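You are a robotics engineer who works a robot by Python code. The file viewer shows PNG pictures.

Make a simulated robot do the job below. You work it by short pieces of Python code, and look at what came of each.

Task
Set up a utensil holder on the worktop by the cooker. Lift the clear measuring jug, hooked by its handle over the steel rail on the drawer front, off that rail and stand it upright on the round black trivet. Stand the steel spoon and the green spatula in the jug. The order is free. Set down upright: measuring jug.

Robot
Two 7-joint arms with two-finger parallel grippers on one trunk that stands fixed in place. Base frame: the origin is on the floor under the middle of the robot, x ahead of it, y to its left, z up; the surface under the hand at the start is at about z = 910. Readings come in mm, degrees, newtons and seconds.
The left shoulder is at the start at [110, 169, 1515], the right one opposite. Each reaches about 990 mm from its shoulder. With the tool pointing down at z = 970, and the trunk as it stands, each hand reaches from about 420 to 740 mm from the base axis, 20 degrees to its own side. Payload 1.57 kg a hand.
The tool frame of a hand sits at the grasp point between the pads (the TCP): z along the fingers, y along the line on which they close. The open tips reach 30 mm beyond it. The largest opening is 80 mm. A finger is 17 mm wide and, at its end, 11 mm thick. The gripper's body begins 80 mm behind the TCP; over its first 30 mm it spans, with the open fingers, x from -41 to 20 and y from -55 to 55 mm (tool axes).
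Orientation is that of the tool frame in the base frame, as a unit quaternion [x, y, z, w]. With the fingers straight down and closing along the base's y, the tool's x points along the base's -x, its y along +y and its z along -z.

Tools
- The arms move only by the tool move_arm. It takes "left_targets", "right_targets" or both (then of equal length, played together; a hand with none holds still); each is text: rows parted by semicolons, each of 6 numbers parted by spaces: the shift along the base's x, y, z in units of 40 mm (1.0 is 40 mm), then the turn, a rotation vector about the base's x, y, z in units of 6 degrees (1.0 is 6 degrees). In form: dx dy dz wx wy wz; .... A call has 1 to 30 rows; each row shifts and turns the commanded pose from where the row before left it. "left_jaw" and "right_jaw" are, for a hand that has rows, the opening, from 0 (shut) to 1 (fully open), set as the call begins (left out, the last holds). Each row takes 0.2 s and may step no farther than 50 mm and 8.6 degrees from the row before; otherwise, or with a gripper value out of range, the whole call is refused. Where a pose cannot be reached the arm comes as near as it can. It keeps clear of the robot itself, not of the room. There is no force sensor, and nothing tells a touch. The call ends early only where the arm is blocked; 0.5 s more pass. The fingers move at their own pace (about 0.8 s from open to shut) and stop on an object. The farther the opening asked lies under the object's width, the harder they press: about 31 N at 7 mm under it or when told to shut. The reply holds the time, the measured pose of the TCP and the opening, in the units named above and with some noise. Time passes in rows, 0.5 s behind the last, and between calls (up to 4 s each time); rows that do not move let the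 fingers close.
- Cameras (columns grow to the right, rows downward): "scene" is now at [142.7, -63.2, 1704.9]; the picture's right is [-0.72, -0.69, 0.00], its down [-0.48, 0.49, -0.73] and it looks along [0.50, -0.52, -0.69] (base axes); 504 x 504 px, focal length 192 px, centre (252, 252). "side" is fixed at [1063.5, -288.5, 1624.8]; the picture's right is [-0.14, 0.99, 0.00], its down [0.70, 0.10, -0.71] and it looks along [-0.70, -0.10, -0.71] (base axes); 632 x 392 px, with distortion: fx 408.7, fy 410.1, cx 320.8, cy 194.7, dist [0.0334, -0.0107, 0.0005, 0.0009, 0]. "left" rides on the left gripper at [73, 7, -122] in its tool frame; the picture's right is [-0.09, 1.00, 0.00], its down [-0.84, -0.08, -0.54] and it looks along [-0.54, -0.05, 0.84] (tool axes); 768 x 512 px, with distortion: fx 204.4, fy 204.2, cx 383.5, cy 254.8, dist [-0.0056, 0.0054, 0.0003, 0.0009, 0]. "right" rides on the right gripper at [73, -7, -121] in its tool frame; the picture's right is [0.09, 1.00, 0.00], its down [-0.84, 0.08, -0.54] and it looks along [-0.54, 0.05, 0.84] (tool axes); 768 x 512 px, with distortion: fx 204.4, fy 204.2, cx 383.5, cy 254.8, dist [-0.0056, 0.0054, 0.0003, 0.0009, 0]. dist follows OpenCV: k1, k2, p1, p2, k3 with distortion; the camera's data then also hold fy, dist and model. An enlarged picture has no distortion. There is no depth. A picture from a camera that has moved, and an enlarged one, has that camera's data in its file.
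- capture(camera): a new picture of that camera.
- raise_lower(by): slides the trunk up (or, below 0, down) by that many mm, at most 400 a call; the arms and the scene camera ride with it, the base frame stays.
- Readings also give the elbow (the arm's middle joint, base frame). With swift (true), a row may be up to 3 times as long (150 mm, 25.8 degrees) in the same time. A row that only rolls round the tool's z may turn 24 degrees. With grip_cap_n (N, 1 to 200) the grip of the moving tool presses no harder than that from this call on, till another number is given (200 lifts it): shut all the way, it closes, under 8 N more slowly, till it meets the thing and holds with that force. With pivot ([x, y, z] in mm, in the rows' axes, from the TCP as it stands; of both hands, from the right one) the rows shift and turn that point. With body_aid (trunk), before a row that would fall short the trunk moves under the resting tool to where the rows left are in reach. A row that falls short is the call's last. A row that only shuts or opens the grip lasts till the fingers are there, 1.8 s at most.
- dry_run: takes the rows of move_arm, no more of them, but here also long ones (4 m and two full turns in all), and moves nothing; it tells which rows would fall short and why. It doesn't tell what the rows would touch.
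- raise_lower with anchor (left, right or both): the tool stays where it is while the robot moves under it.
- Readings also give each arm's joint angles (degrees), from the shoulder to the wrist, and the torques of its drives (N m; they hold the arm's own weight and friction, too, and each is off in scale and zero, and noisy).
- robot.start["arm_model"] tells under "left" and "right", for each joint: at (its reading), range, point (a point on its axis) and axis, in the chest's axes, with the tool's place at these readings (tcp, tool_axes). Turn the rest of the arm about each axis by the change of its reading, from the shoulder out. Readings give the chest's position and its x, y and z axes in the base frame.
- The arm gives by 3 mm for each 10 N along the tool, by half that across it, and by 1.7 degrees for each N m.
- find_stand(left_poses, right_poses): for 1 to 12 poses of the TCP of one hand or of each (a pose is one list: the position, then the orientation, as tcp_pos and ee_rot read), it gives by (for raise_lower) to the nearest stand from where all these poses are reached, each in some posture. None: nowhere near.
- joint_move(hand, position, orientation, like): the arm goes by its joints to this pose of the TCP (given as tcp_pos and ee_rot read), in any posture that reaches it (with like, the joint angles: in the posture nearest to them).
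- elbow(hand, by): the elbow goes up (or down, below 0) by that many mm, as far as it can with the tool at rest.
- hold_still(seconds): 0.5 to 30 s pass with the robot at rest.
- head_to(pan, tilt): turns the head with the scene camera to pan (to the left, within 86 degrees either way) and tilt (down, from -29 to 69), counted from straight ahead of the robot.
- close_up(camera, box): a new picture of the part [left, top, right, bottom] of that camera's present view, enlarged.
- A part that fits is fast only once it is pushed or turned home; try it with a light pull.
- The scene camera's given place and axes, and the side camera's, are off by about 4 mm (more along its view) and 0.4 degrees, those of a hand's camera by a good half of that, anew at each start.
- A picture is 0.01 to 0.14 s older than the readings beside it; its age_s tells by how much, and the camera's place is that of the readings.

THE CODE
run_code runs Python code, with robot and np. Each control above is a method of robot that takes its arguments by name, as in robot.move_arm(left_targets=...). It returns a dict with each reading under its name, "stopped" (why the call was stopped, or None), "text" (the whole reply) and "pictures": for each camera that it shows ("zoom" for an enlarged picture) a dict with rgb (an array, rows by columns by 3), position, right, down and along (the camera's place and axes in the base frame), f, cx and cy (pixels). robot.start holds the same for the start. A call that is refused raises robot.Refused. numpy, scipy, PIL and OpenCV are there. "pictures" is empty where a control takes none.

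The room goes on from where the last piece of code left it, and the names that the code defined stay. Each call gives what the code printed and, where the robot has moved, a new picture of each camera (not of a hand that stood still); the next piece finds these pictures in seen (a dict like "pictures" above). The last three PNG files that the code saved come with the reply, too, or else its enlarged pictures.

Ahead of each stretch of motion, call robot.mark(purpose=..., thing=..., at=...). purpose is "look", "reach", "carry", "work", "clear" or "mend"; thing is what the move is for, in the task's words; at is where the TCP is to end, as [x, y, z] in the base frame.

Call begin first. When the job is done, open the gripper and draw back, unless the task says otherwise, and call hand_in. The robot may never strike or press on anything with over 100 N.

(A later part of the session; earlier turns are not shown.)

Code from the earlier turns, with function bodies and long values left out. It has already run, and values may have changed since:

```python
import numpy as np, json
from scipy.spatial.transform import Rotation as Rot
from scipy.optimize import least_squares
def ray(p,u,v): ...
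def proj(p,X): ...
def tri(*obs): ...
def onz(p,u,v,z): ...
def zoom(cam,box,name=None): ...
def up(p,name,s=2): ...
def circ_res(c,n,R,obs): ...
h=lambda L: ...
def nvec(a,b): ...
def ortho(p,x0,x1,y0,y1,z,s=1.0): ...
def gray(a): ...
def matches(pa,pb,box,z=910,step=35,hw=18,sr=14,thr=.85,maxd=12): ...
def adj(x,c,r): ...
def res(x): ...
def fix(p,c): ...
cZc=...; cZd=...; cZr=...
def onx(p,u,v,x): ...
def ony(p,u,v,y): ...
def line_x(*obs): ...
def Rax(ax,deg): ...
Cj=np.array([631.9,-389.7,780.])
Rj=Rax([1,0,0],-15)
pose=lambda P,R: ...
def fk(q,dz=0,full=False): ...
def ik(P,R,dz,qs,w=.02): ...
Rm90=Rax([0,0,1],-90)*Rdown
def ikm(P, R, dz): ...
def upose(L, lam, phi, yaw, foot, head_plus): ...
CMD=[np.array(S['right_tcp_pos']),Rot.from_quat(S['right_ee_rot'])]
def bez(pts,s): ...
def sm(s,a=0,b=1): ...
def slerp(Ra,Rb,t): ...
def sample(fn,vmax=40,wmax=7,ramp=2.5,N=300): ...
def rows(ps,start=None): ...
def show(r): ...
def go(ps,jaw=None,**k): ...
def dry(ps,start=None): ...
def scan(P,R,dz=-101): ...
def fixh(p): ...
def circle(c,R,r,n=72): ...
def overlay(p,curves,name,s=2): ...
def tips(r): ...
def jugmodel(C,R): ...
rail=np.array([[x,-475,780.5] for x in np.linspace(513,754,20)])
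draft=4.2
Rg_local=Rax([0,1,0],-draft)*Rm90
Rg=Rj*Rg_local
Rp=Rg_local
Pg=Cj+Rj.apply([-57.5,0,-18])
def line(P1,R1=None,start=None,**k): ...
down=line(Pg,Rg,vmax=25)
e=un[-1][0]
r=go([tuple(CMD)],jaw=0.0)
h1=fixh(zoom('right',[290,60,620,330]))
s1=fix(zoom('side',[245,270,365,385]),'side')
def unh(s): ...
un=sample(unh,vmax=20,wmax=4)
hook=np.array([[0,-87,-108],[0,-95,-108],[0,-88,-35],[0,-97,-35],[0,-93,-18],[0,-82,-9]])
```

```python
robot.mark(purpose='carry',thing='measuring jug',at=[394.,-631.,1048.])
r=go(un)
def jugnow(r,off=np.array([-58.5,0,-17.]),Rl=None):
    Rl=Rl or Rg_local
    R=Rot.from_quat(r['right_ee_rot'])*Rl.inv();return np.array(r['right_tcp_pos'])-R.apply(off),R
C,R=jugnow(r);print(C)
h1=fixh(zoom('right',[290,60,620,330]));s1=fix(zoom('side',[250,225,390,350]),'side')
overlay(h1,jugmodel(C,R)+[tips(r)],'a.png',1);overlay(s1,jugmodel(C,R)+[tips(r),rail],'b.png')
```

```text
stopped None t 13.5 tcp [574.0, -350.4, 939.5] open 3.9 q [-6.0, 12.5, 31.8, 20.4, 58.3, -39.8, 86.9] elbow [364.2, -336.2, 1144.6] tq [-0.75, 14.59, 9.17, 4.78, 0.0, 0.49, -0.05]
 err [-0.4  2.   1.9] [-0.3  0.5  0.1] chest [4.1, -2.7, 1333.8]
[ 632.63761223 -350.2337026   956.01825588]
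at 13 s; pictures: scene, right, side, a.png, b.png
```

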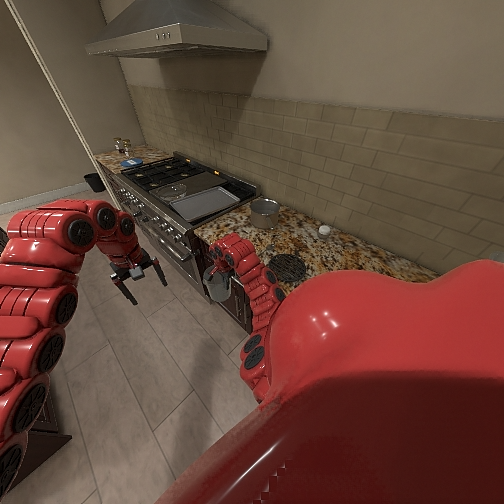

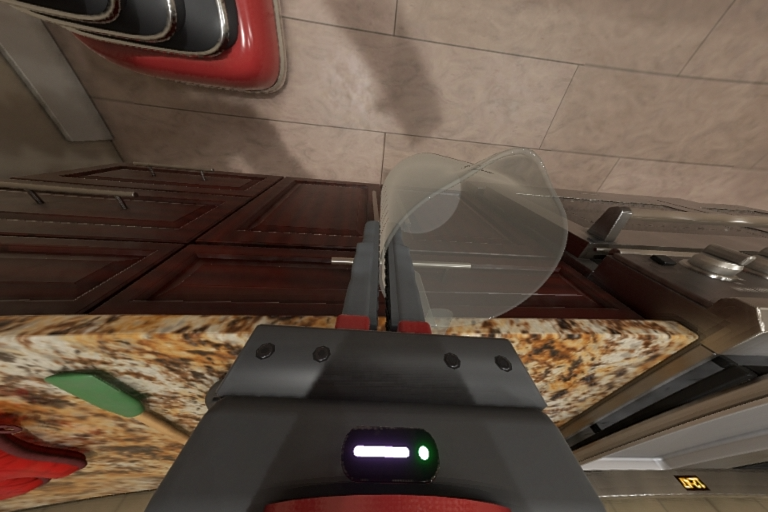

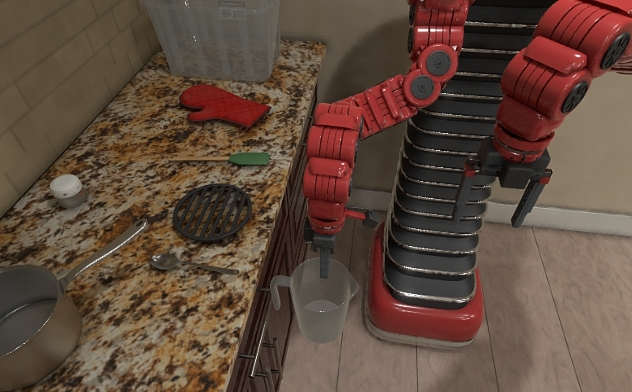

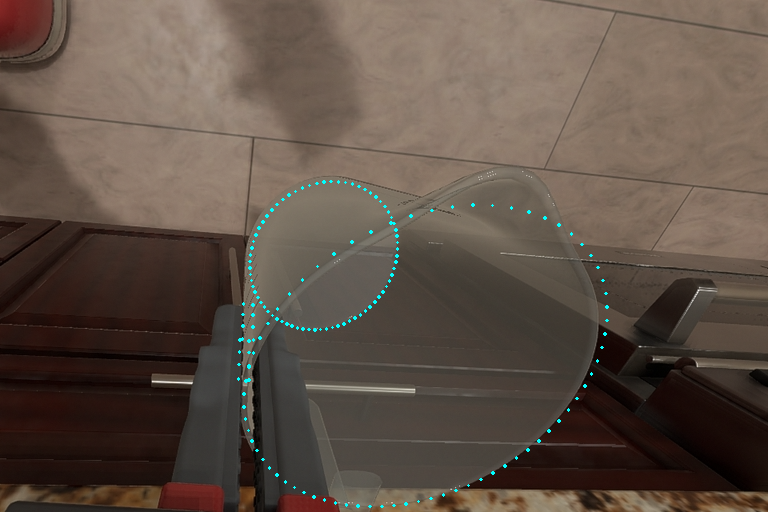

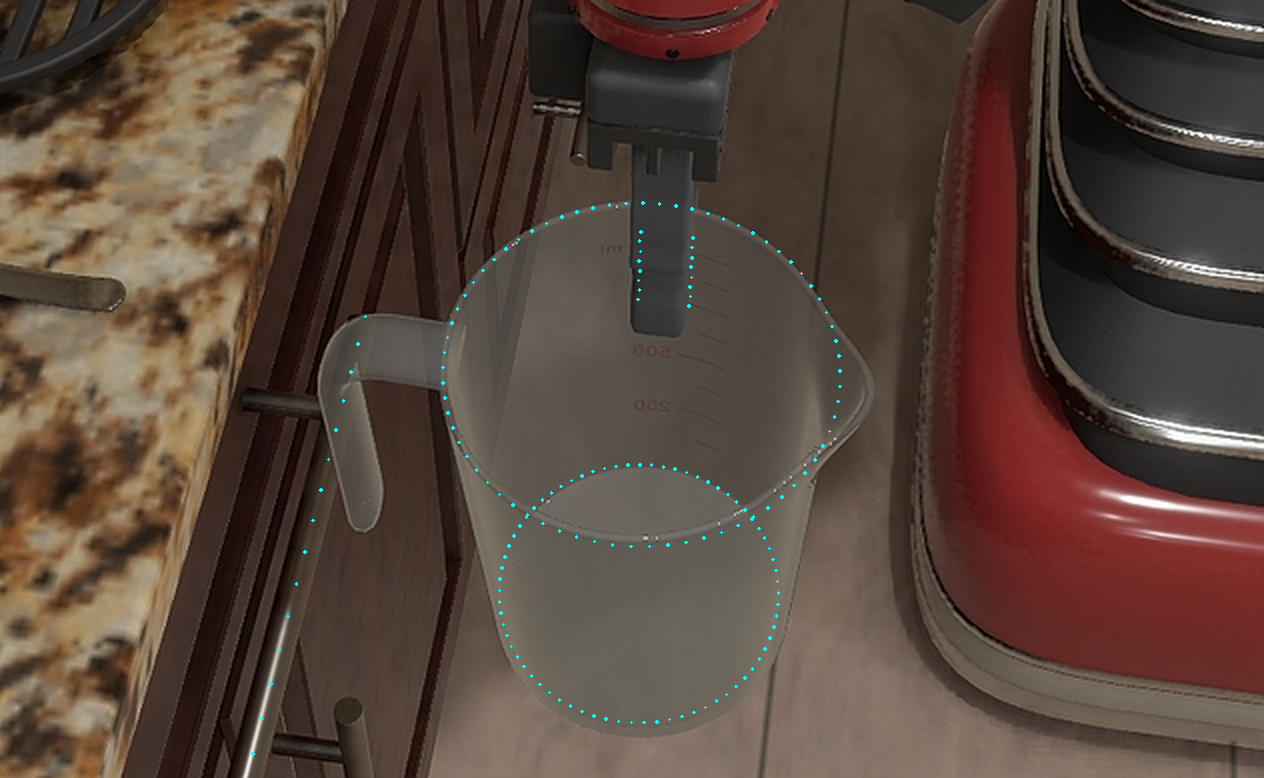

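```python
T1=fix(zoom('side',[165,178,262,248]),'side');up(T1,'a.png')
T2=fix(zoom('scene',[262,242,312,292]),'scene');up(T2,'b.png')
T3=fix(zoom('left',[0,20,120,190]),'left');up(T3,'c.png')
```

```text
at 13 s; pictures: a.png, b.png, c.png
```

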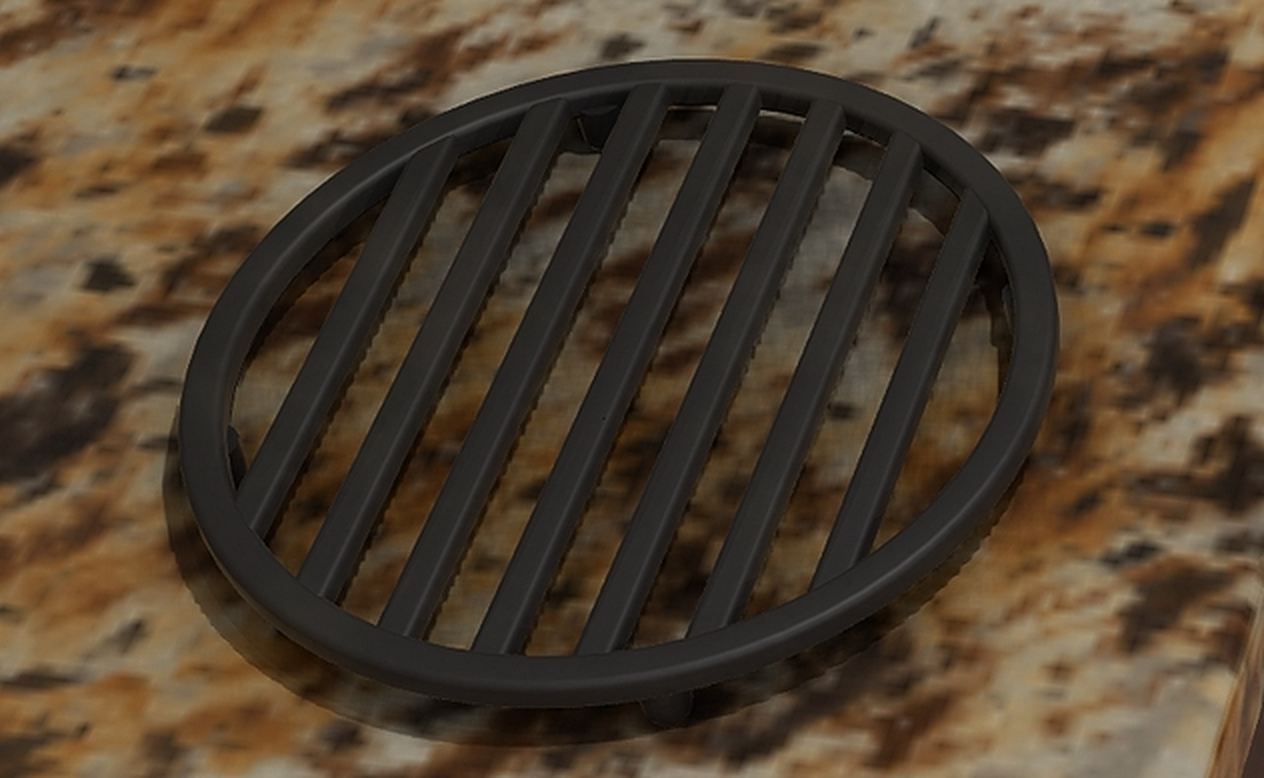

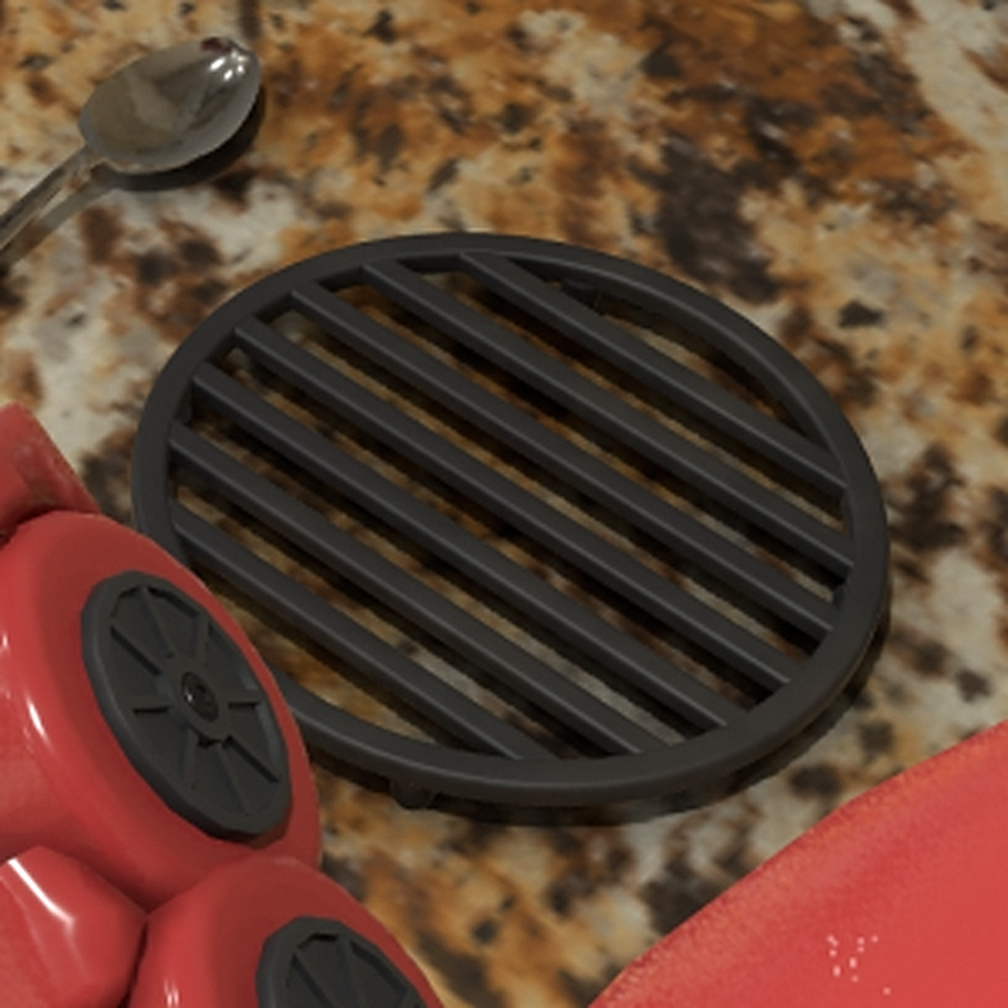

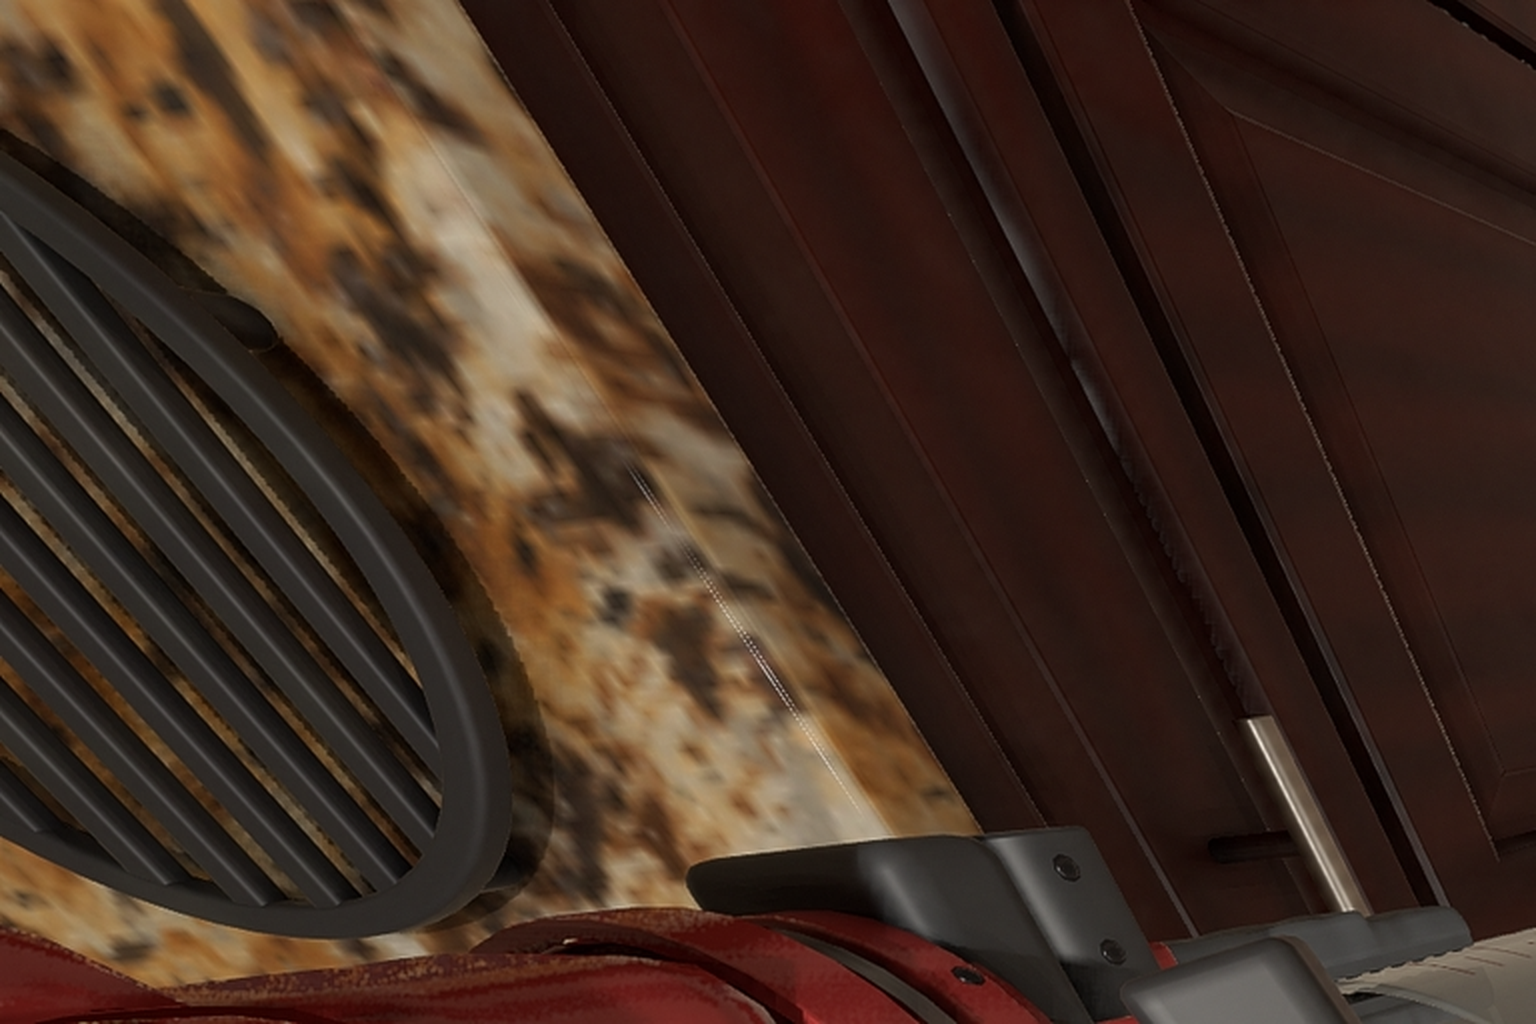

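```python
up_=np.array([0,0,1.])
# far outer silhouette (top edge) and near inner silhouette (top edge)
outer=[(T1,h([(250,250),(330,178),(440,115),(560,73),(690,60),(820,74),(930,118),(1010,188)])),(T2,h([(200,325),(300,262),(400,236),(520,238),(640,268),(750,326),(830,398)])),(T3,[(u/2,v/2) for u,v in[(10,845),(150,902),(300,937)]]),(cZr,[(305,390),(345,415),(400,422)])]
inner=[(T1,h([(280,563),(360,617),(450,648),(550,657),(660,643),(770,610),(900,532)])),(T2,h([(400,742),(570,760),(680,741),(760,705)]))]
r4=least_squares(lambda x:circ_res(x[:3],up_,x[3],outer)+circ_res(x[:3],up_,x[4],inner),[450,-635,925,90,82]);print(r4.x.round(1),np.round(r4.fun,1))
# middle bar ends
print(tri((T1,742/2,87/2),(T2,795/2,672/2)),tri((T1,497/2,652/2),(T2,247/2,328/2)))
print('foot',onz(T1,667/2,727/2,909.7))
# jug base from the side silhouette
ob=[(s1,h([(510,668),(560,715),(640,738),(720,718),(770,668)]))]
for Rb in(48,49,50,51):
    f=least_squares(lambda x:circ_res(C+R.apply([0,x[1],-x[0]])+[-1,0,0],R.apply(up_),Rb,ob),[141,0]);print(Rb,f.x.round(1),np.round(f.fun,1))
```

```text
[ 451.7 -631.2  926.7   88.5   82.1] [ 0.9  0.1 -0.3  0.3 -0.4 -0.3 -0.1  0.3  0.   0.1  0.5 -0.2 -0.5 -0.5
  0.4  3.   1.4  1.5 -1.1 -4.  -1.  -0.4 -0.4  0.2  0.3 -0.2  0.1  0.1
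  1.7 -0.5 -0.6 -0.2]
(array([ 370.7, -631.4,  926.1]), [0.5, 0.5]) (array([ 531.5, -630.7,  925. ]), [1.0, 1.0])
foot [ 534.1 -597.2  909.7]
48 [152.5   0.5] [ 1.7 -0.4 -0.9  0.1  1.3]
49 [149.7   0.5] [ 1.2 -0.4 -0.6  0.2  0.8]
50 [146.9   0.4] [ 0.7 -0.4 -0.3  0.2  0.3]
51 [144.2   0.4] [ 0.3 -0.3 -0.   0.3 -0.1]
at 13 s; pictures: none, as the robot has not moved
```

```python
Ct=np.array([451.3,-631,926.3]);off=np.array([-57.5,0,-17.5])
Pp=Ct+[0,0,143]+off;print(Pp)
def carry(P0,Ph):
    return sample(lambda s:(bez([P0,[P0[0]-5,P0[1]-60,Ph[2]+18],[Ph[0]+120,Ph[1]+60,Ph[2]+15],Ph],s),Rp),vmax=38)
for up_by in(95,110,130,150):
    P0=CMD[0]+[0,0,up_by]
    c=carry(P0,Pp+[0,0,18])+[(Pp,Rp)]
    print(up_by);dry([(p-[0,0,up_by],R) for p,R in c])
```

```text
[ 393.8 -631.  1051.8]
95
13 right hand would fall short: row 3, 4 (row 3: joint 3, 6 at its end (1 is at the shoulder); short by 25.0 mm and 0.0 degrees; another posture of the arm reaches the last pose; with body_aid the robot looks for a place from which the rows are in reach)
110
13 every row is in reach
130
13 every row is in reach
150
13 every row is in reach
at 13 s; pictures: scene, side
```

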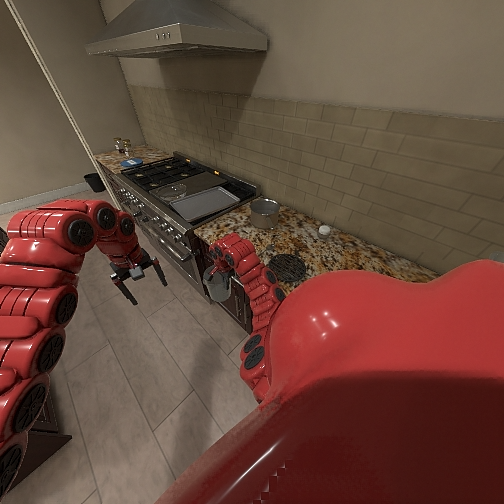

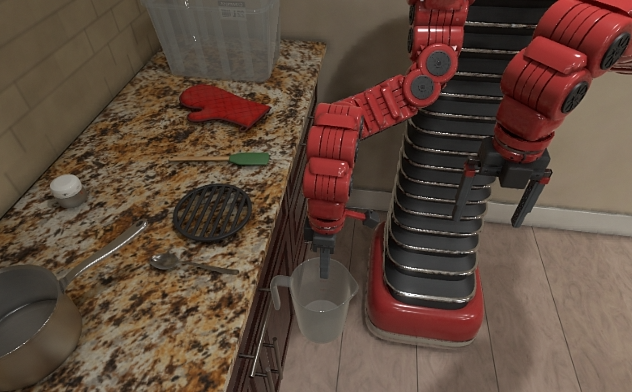

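```python
r=robot.raise_lower(by=115);CMD[0]=CMD[0]+[0,0,115];show(r)
c=carry(CMD[0].copy(),Pp+[0,0,15])
print(np.array([p for p,_ in c]).round(0))
t=robot.dry_run(right_targets=rows(c+[(Pp,Rp)]))['text'];print(t)
if 'every row' in t:
    r=go(c)
    C,R=jugnow(r,off);print(C)
    s1=fix(zoom('side',[150,120,270,250]),'side');s2=fix(zoom('scene',[255,205,335,290]),'scene')
    mdl=[circle(C,R,59.7),circle(C+R.apply([0,0,-143]),R,50),circle(C+R.apply([0,0,-138.5]),R,47.5,36)]
    overlay(s1,mdl,'a.png',3);overlay(s2,mdl,'b.png')
```

```text
stopped None t 15.3 tcp [574.7, -350.8, 1052.9] open 3.9 q [-7.7, 12.3, 32.8, 19.9, 59.1, -39.3, 86.5] elbow [364.4, -335.3, 1257.9] tq [-0.99, 14.3, 9.97, 4.53, 0.02, 0.45, -0.12]
 err [0.3 1.6 0.3] [-0.3  0.5 -0. ] chest [3.8, -1.1, 1449.9]
[[ 573. -362. 1057.]
 [ 569. -384. 1065.]
 [ 560. -417. 1071.]
 [ 547. -449. 1075.]
 [ 533. -481. 1077.]
 [ 516. -511. 1078.]
 [ 497. -540. 1077.]
 [ 475. -567. 1076.]
 [ 451. -592. 1073.]
 [ 423. -613. 1070.]
 [ 403. -626. 1068.]
 [ 394. -631. 1067.]]
every row is in reach
stopped None t 18.2 tcp [392.5, -628.8, 1069.7] open 3.9 q [18.8, 17.7, 33.1, 12.6, 42.2, -38.3, 31.7] elbow [272.1, -459.6, 1288.4] tq [-0.47, 13.72, 9.48, 6.28, 0.19, 0.39, -0.13]
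 err [-1.3  2.2  2.9] [-0.2  0.3  0.1] chest [3.9, -3.0, 1447.6]
[ 450.09339628 -628.67467543 1086.88967709]
at 18 s; pictures: scene, right, left, side, a.png, b.png
```

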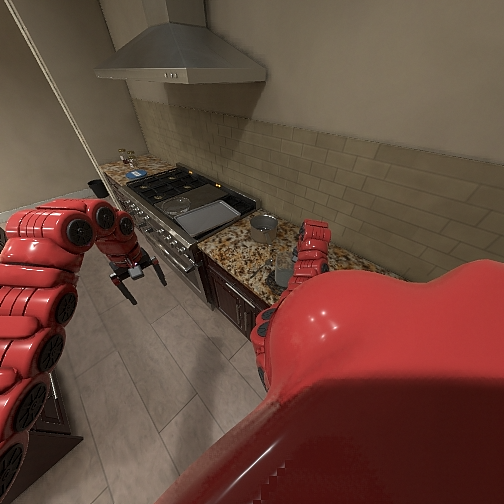

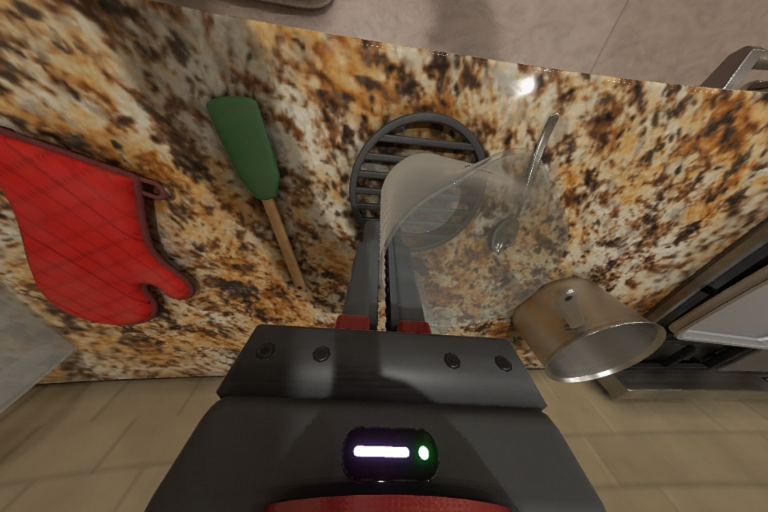

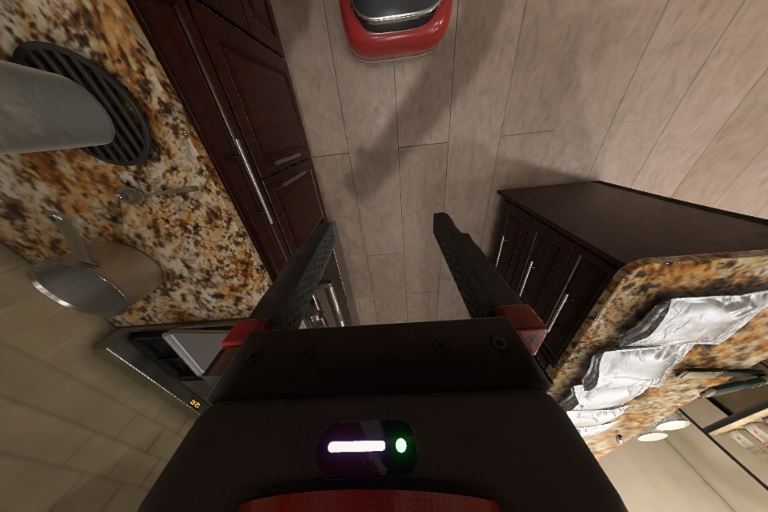

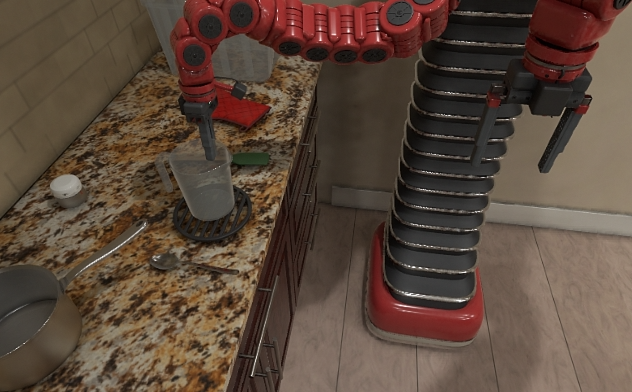

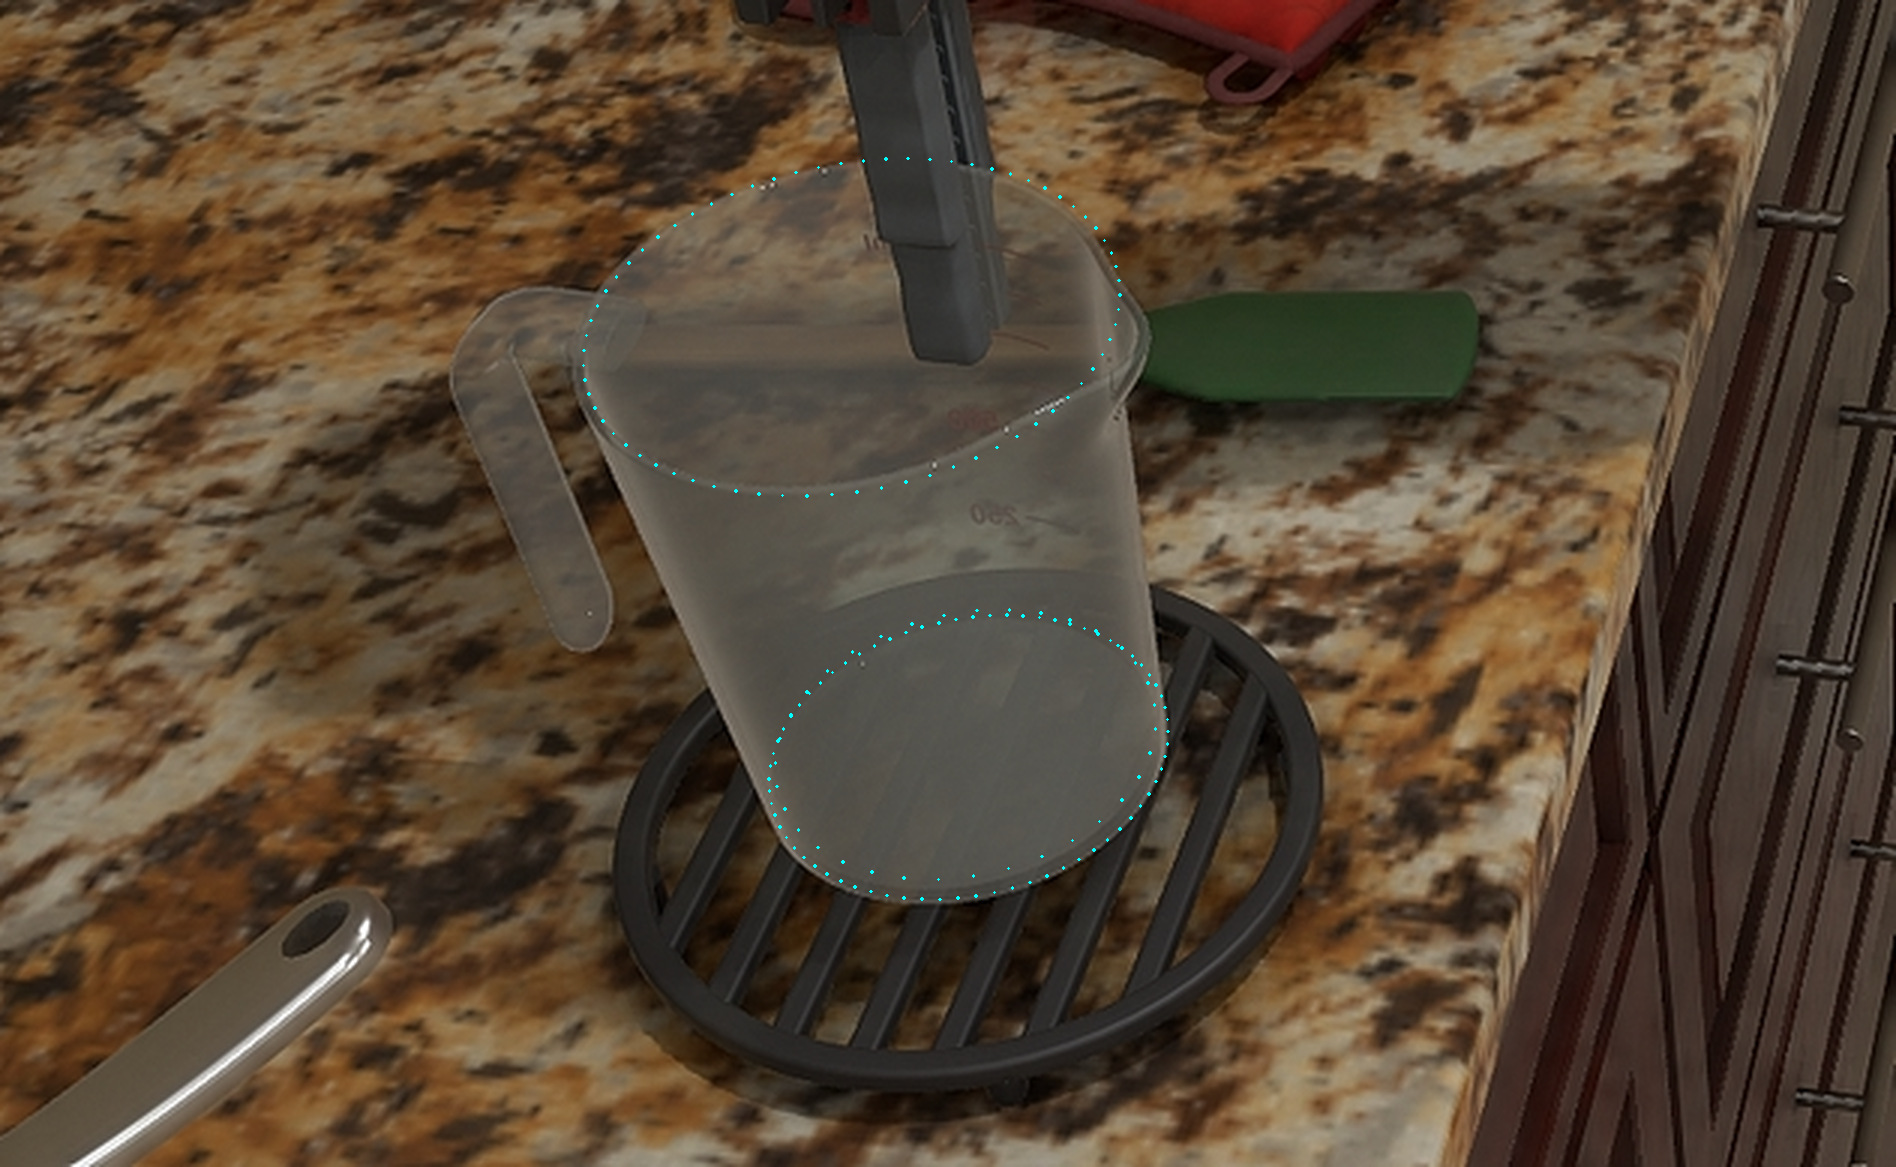

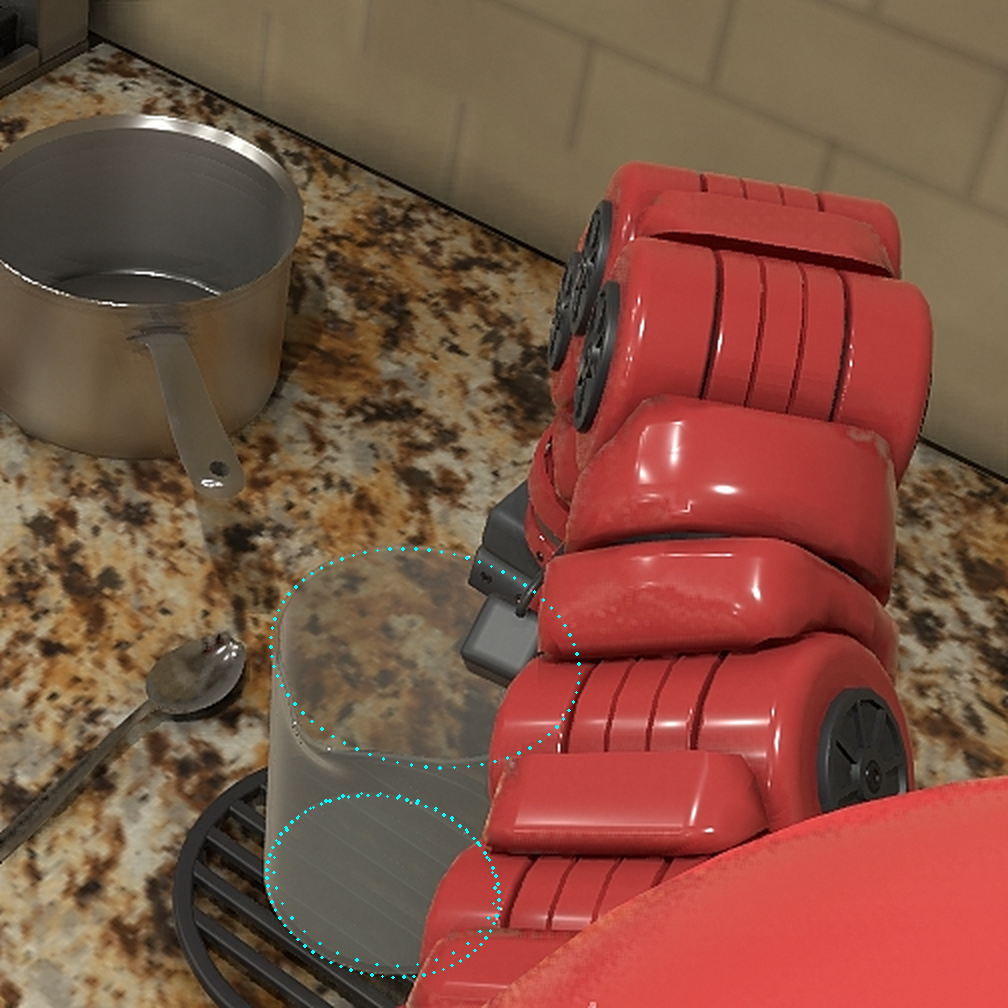

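```python
HS1=fixh(zoom('right',[470,100,590,265]));HP1=fixh(zoom('right',[190,85,330,300]))
P=CMD[0]+[1,-1,-18]
r=go([(CMD[0]+(P-CMD[0])*f,Rp) for f in(.3,.62,.87,1)])
C,R=jugnow(r,off);print(C,C[2]-143.5)
s1=fix(zoom('side',[150,130,270,250]),'side')
mdl=[circle(C,R,59.7),circle(C+R.apply([0,0,-143]),R,50)]
overlay(s1,mdl,'a.png',2);up(HS1,'b.png');up(HP1,'c.png')
```

```text
stopped None t 19.4 tcp [394.0, -630.3, 1053.3] open 3.9 q [18.9, 17.3, 32.3, 12.1, 41.3, -37.3, 31.3] elbow [272.0, -461.3, 1279.6] tq [-0.17, 5.45, 5.76, -0.59, 0.1, -0.15, -0.14]
 err [-0.8  1.7  4.5] [-0.7 -0.1  0.1] chest [2.6, -1.0, 1448.5]
[ 451.47041111 -630.02142504 1070.89472203] 927.3947220280179
at 19 s; pictures: scene, right, side, a.png, b.png, c.png
```

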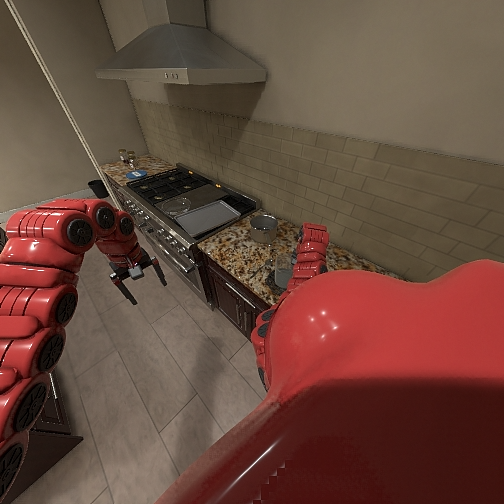

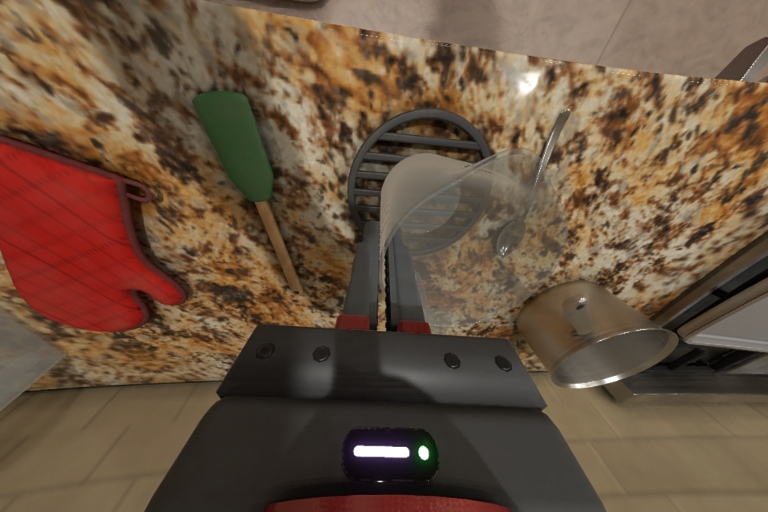

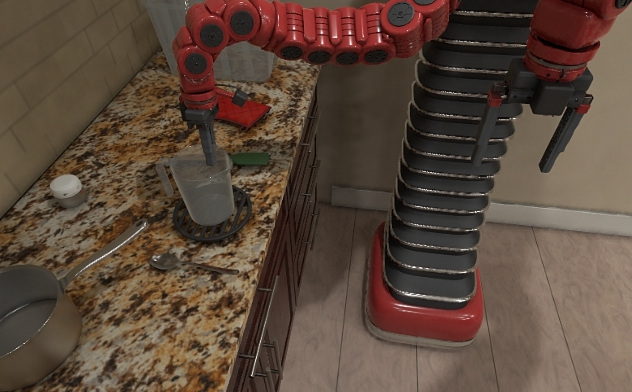

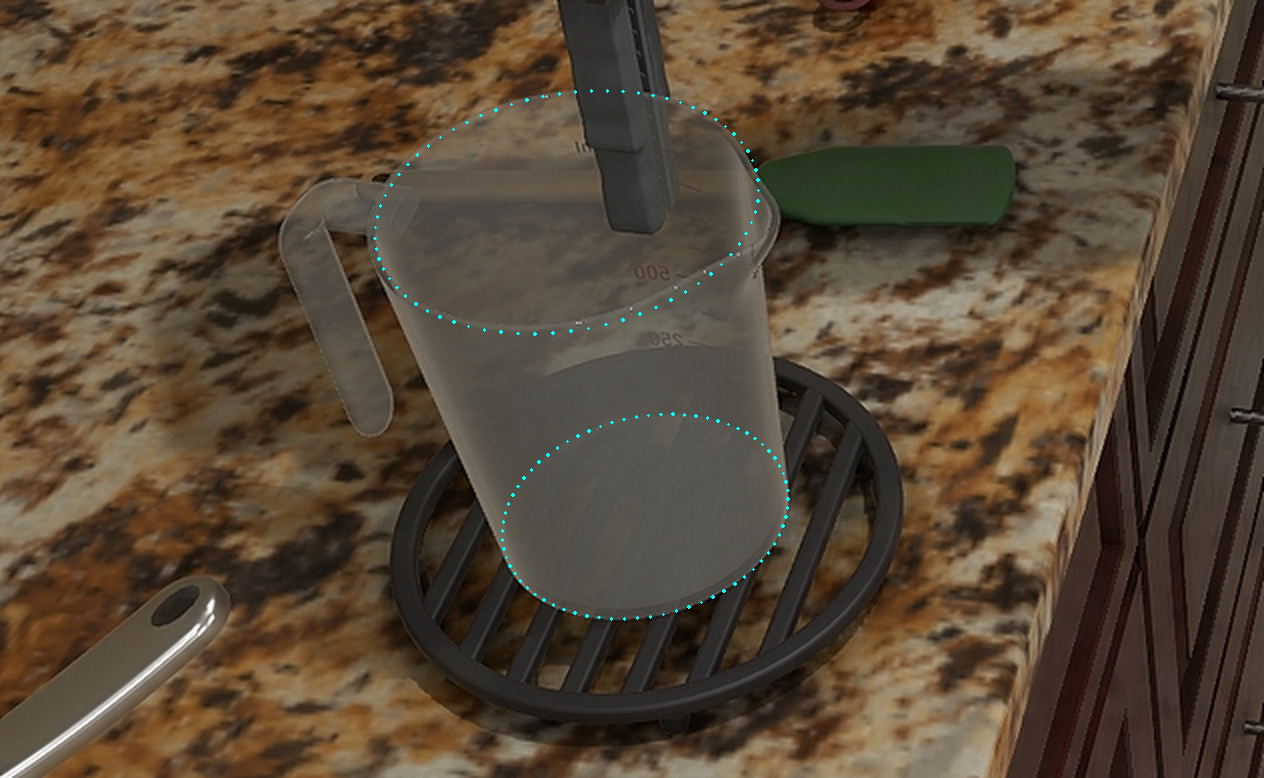

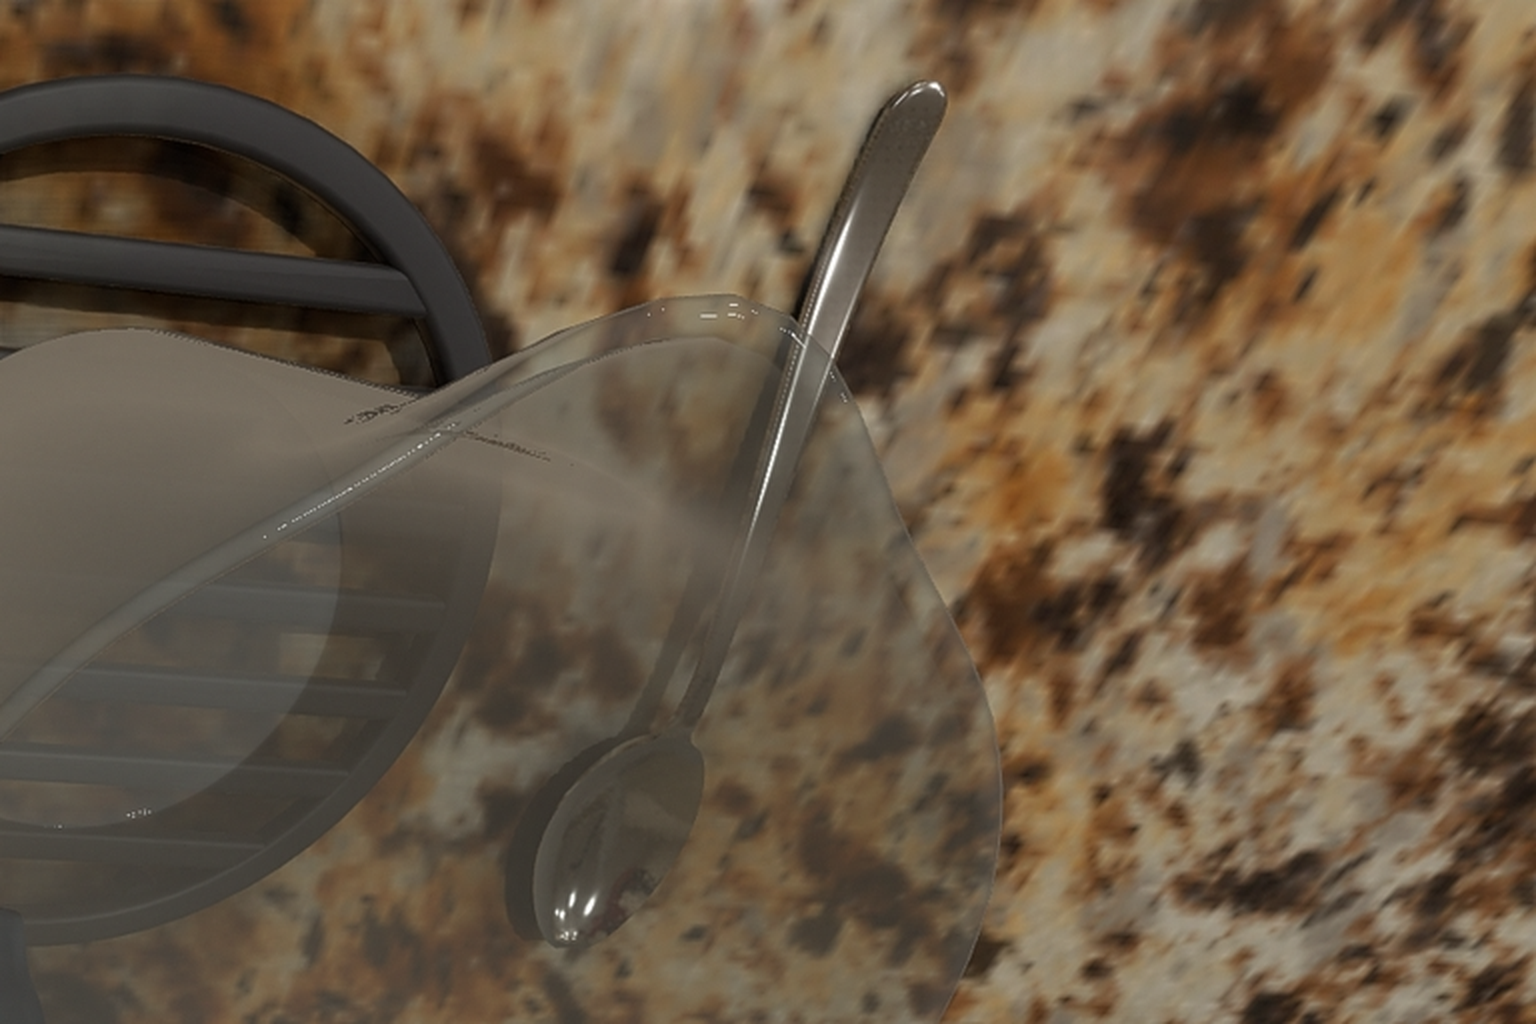

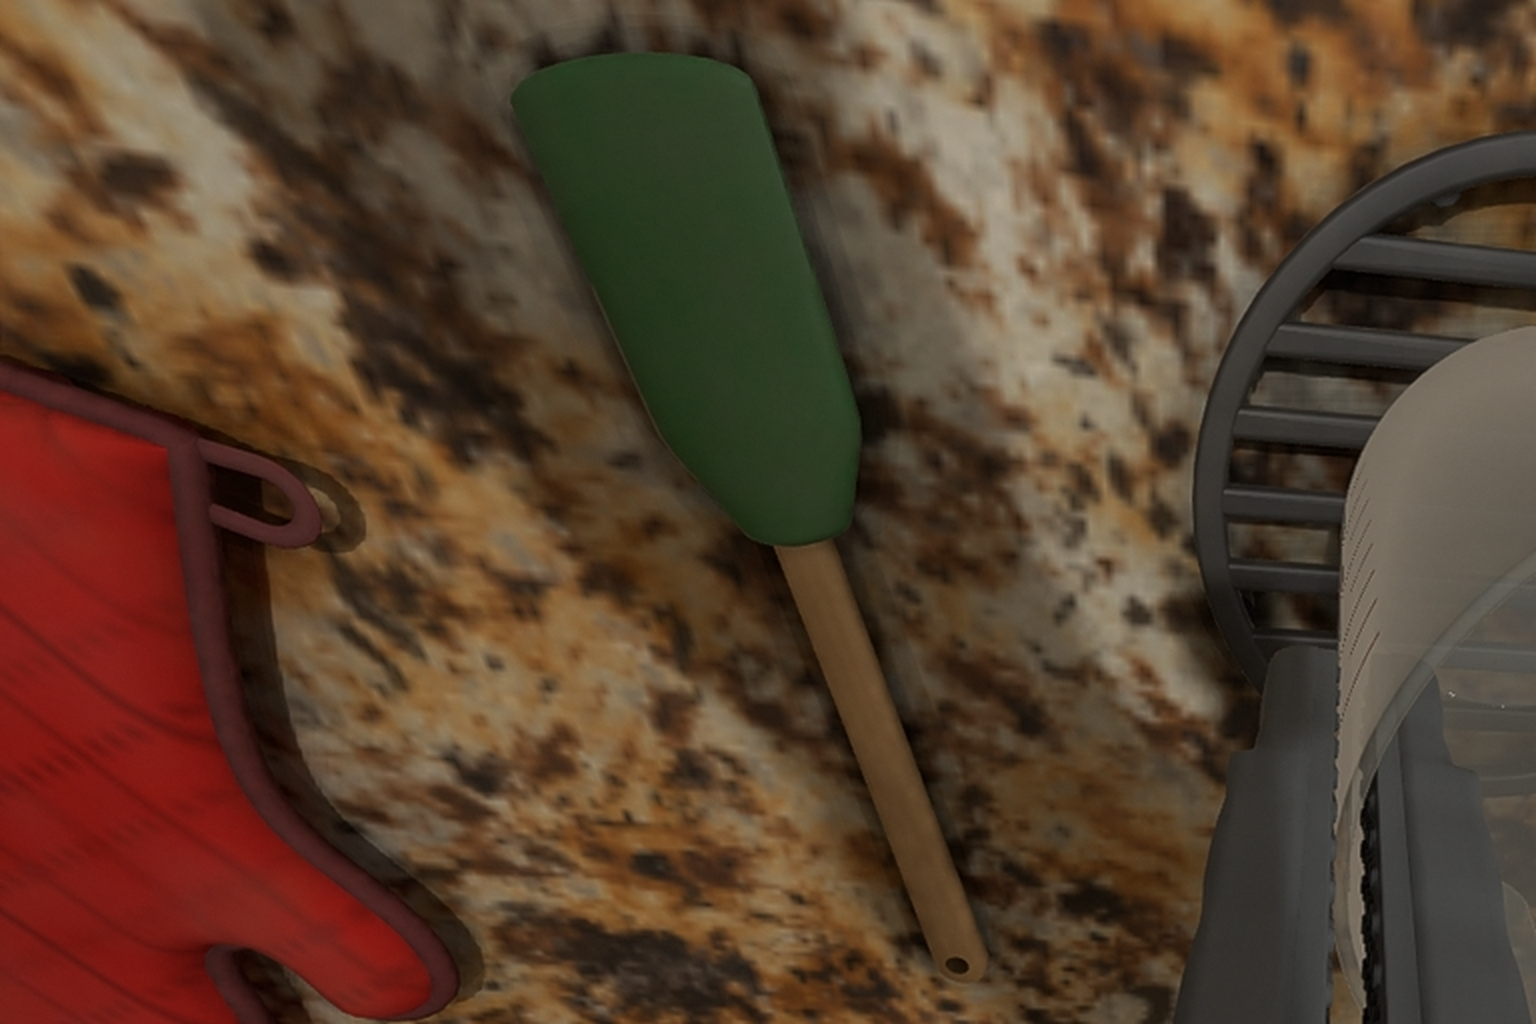

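```python
def curve_tri(pa,A,pb,B):
    B=np.array(B,float);t=np.linspace(0,len(B)-1,400);Bd=np.stack([np.interp(t,range(len(B)),B[:,k]) for k in(0,1)],1)
    rb=[ray(pb,*b) for b in Bd];out=[]
    for a in A:
        o,d=ray(pa,*a);e=[abs((o2-o)@np.cross(d,d2))/np.linalg.norm(np.cross(d,d2)) for o2,d2 in rb];k=int(np.argmin(e))
        out.append(tri((pa,*a),(pb,*Bd[k])))
    return out
A=h([(930,84),(905,140),(872,200),(835,290),(795,400),(765,500),(735,590),(705,675),(680,730)])
for X in curve_tri(HS1,A,cZd,[(569,238),(520,233),(470,225),(420,214),(370,204),(320,194),(270,182),(235,176),(220,176),(200,175)]):print(X)
print('tip',tri((HS1,565/2,947/2),(cZd,54,170)))
print('width',onz(HS1,847/2,190/2,914),onz(HS1,896/2,205/2,914),onz(HS1,810/2,285/2,917),onz(HS1,856/2,300/2,917))
print('spat hole',tri((HP1,957/2,965/2),(cZr,181,123),(cZc,203,45)),'neck',tri((HP1,805/2,546/2),(cZr,411,106),(cZc,352,48)))
print('spat',[onz(HP1,u/2,v/2,z).tolist() for u,v,z in[(512,97,913),(630,53,913),(752,75,913),(873,800,918),(932,795,918),(965,983,918)]])
```

```text
(array([ 600.6, -528. ,  909.3]), [0.0, 0.0])
(array([ 600.7, -537. ,  909.2]), [0.1, 0.1])
(array([ 600.3, -547.2,  908.3]), [0.1, 0.1])
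(array([ 600.3, -563.2,  909.5]), [0.1, 0.1])
(array([ 600.1, -583.8,  912.6]), [0.1, 0.1])
(array([ 600.8, -603.2,  916.3]), [0.1, 0.1])
(array([ 601. , -622.2,  919.6]), [0.1, 0.1])
(array([ 600.9, -640.8,  922.7]), [0.1, 0.1])
(array([ 601.2, -654.4,  922.8]), [0.0, 0.0])
tip (array([ 603.2, -718.9,  916.8]), [0.3, 0.3])
width [ 589.9 -546.4  914. ] [ 601.4 -547.8  914. ] [ 588.7 -562.7  917. ] [ 599.8 -564.3  917. ]
spat hole (array([ 279.8, -803.6,  921.9]), [0.7, 0.9, 0.5]) neck (array([ 256.4, -653.5,  917.4]), [1.6, 1.2, 1.1])
spat [[212.6, -560.0, 913.0], [239.5, -549.6, 913.0], [264.0, -550.8, 913.0], [260.4, -737.1, 918.0], [278.8, -734.3, 918.0], [279.5, -815.6, 918.0]]
at 19 s; pictures: none, as the robot has not moved
```

```python
phi=30
Rs=Rax([1,0,0],-phi)*Rm90
corner=np.array([600.8,-591,910.6]); Ps=corner-Rs.apply([8.5,0,30]);print(Ps)
Ps_pre=Ps+np.array([0,14,40])
P0=CMD[0].copy();tzp=Rp.apply([0,0,1])
lift=line(P0-tzp*62,vmax=25)
def comp(*fns):
    def f(s):
        k=min(int(s*len(fns)),len(fns)-1);return fns[k](s*len(fns)-k)
    return f
Pl=P0-tzp*45
def toSpoon(s): return bez([Pl,Pl+[-3,0,50],[520,-560,1165],[610,-510,1110],Ps_pre+[0,22,65],Ps_pre],s),slerp(Rp,Rs,sm(s,.1,.8))
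p1=sample(comp(lambda s:(P0+(Pl-P0)*s,Rp),toSpoon),vmax=36)
Cjug=np.array([451.5,-630.5,1070.]);
def rimclear(P,R,o=16):
    rimp=np.r_[circle(Cjug,Rot.identity(),60),[Cjug+[0,72,0]]]
    pts=P+R.apply([[x,y,z] for x in(-9,9) for y in(-o-11,-o,o,o+11) for z in(30,20,10,0,-20,-40,-60)]+[[x,y,z] for x in(-41,-20,0,20) for y in(-55,-30,0,30,55) for z in(-80,-110)]+[[73+a,-7+b,-121+c] for a in(-20,20) for b in(-18,18) for c in(-25,12)])
    return np.linalg.norm(pts[:,None]-rimp[None],axis=2).min()
for P,R in p1:print(P.round(0),round(rimclear(P,R)))
dry(p1+[(Ps,Rs)])
```

```text
[ 600.8        -583.36121593  940.83076211]
[ 394. -632. 1059.] 17
[ 392. -632. 1082.] 15
[ 399. -628. 1112.] 13
[ 424. -613. 1128.] 26
[ 453. -598. 1134.] 34
[ 482. -583. 1134.] 32
[ 511. -568. 1128.] 29
[ 540. -556. 1117.] 32
[ 566. -547. 1099.] 48
[ 586. -544. 1074.] 68
[ 597. -548. 1043.] 83
[ 601. -558. 1012.] 69
[ 601. -566.  990.] 58
[ 601. -569.  981.] 55
15 right hand would fall short: row 4 (row 4: joint 3, 6 at its end (1 is at the shoulder); short by 12.0 mm and 1.0 degrees; another posture of the arm reaches the last pose; with body_aid the robot looks for a place from which the rows are in reach)
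at 19 s; pictures: scene, side
```

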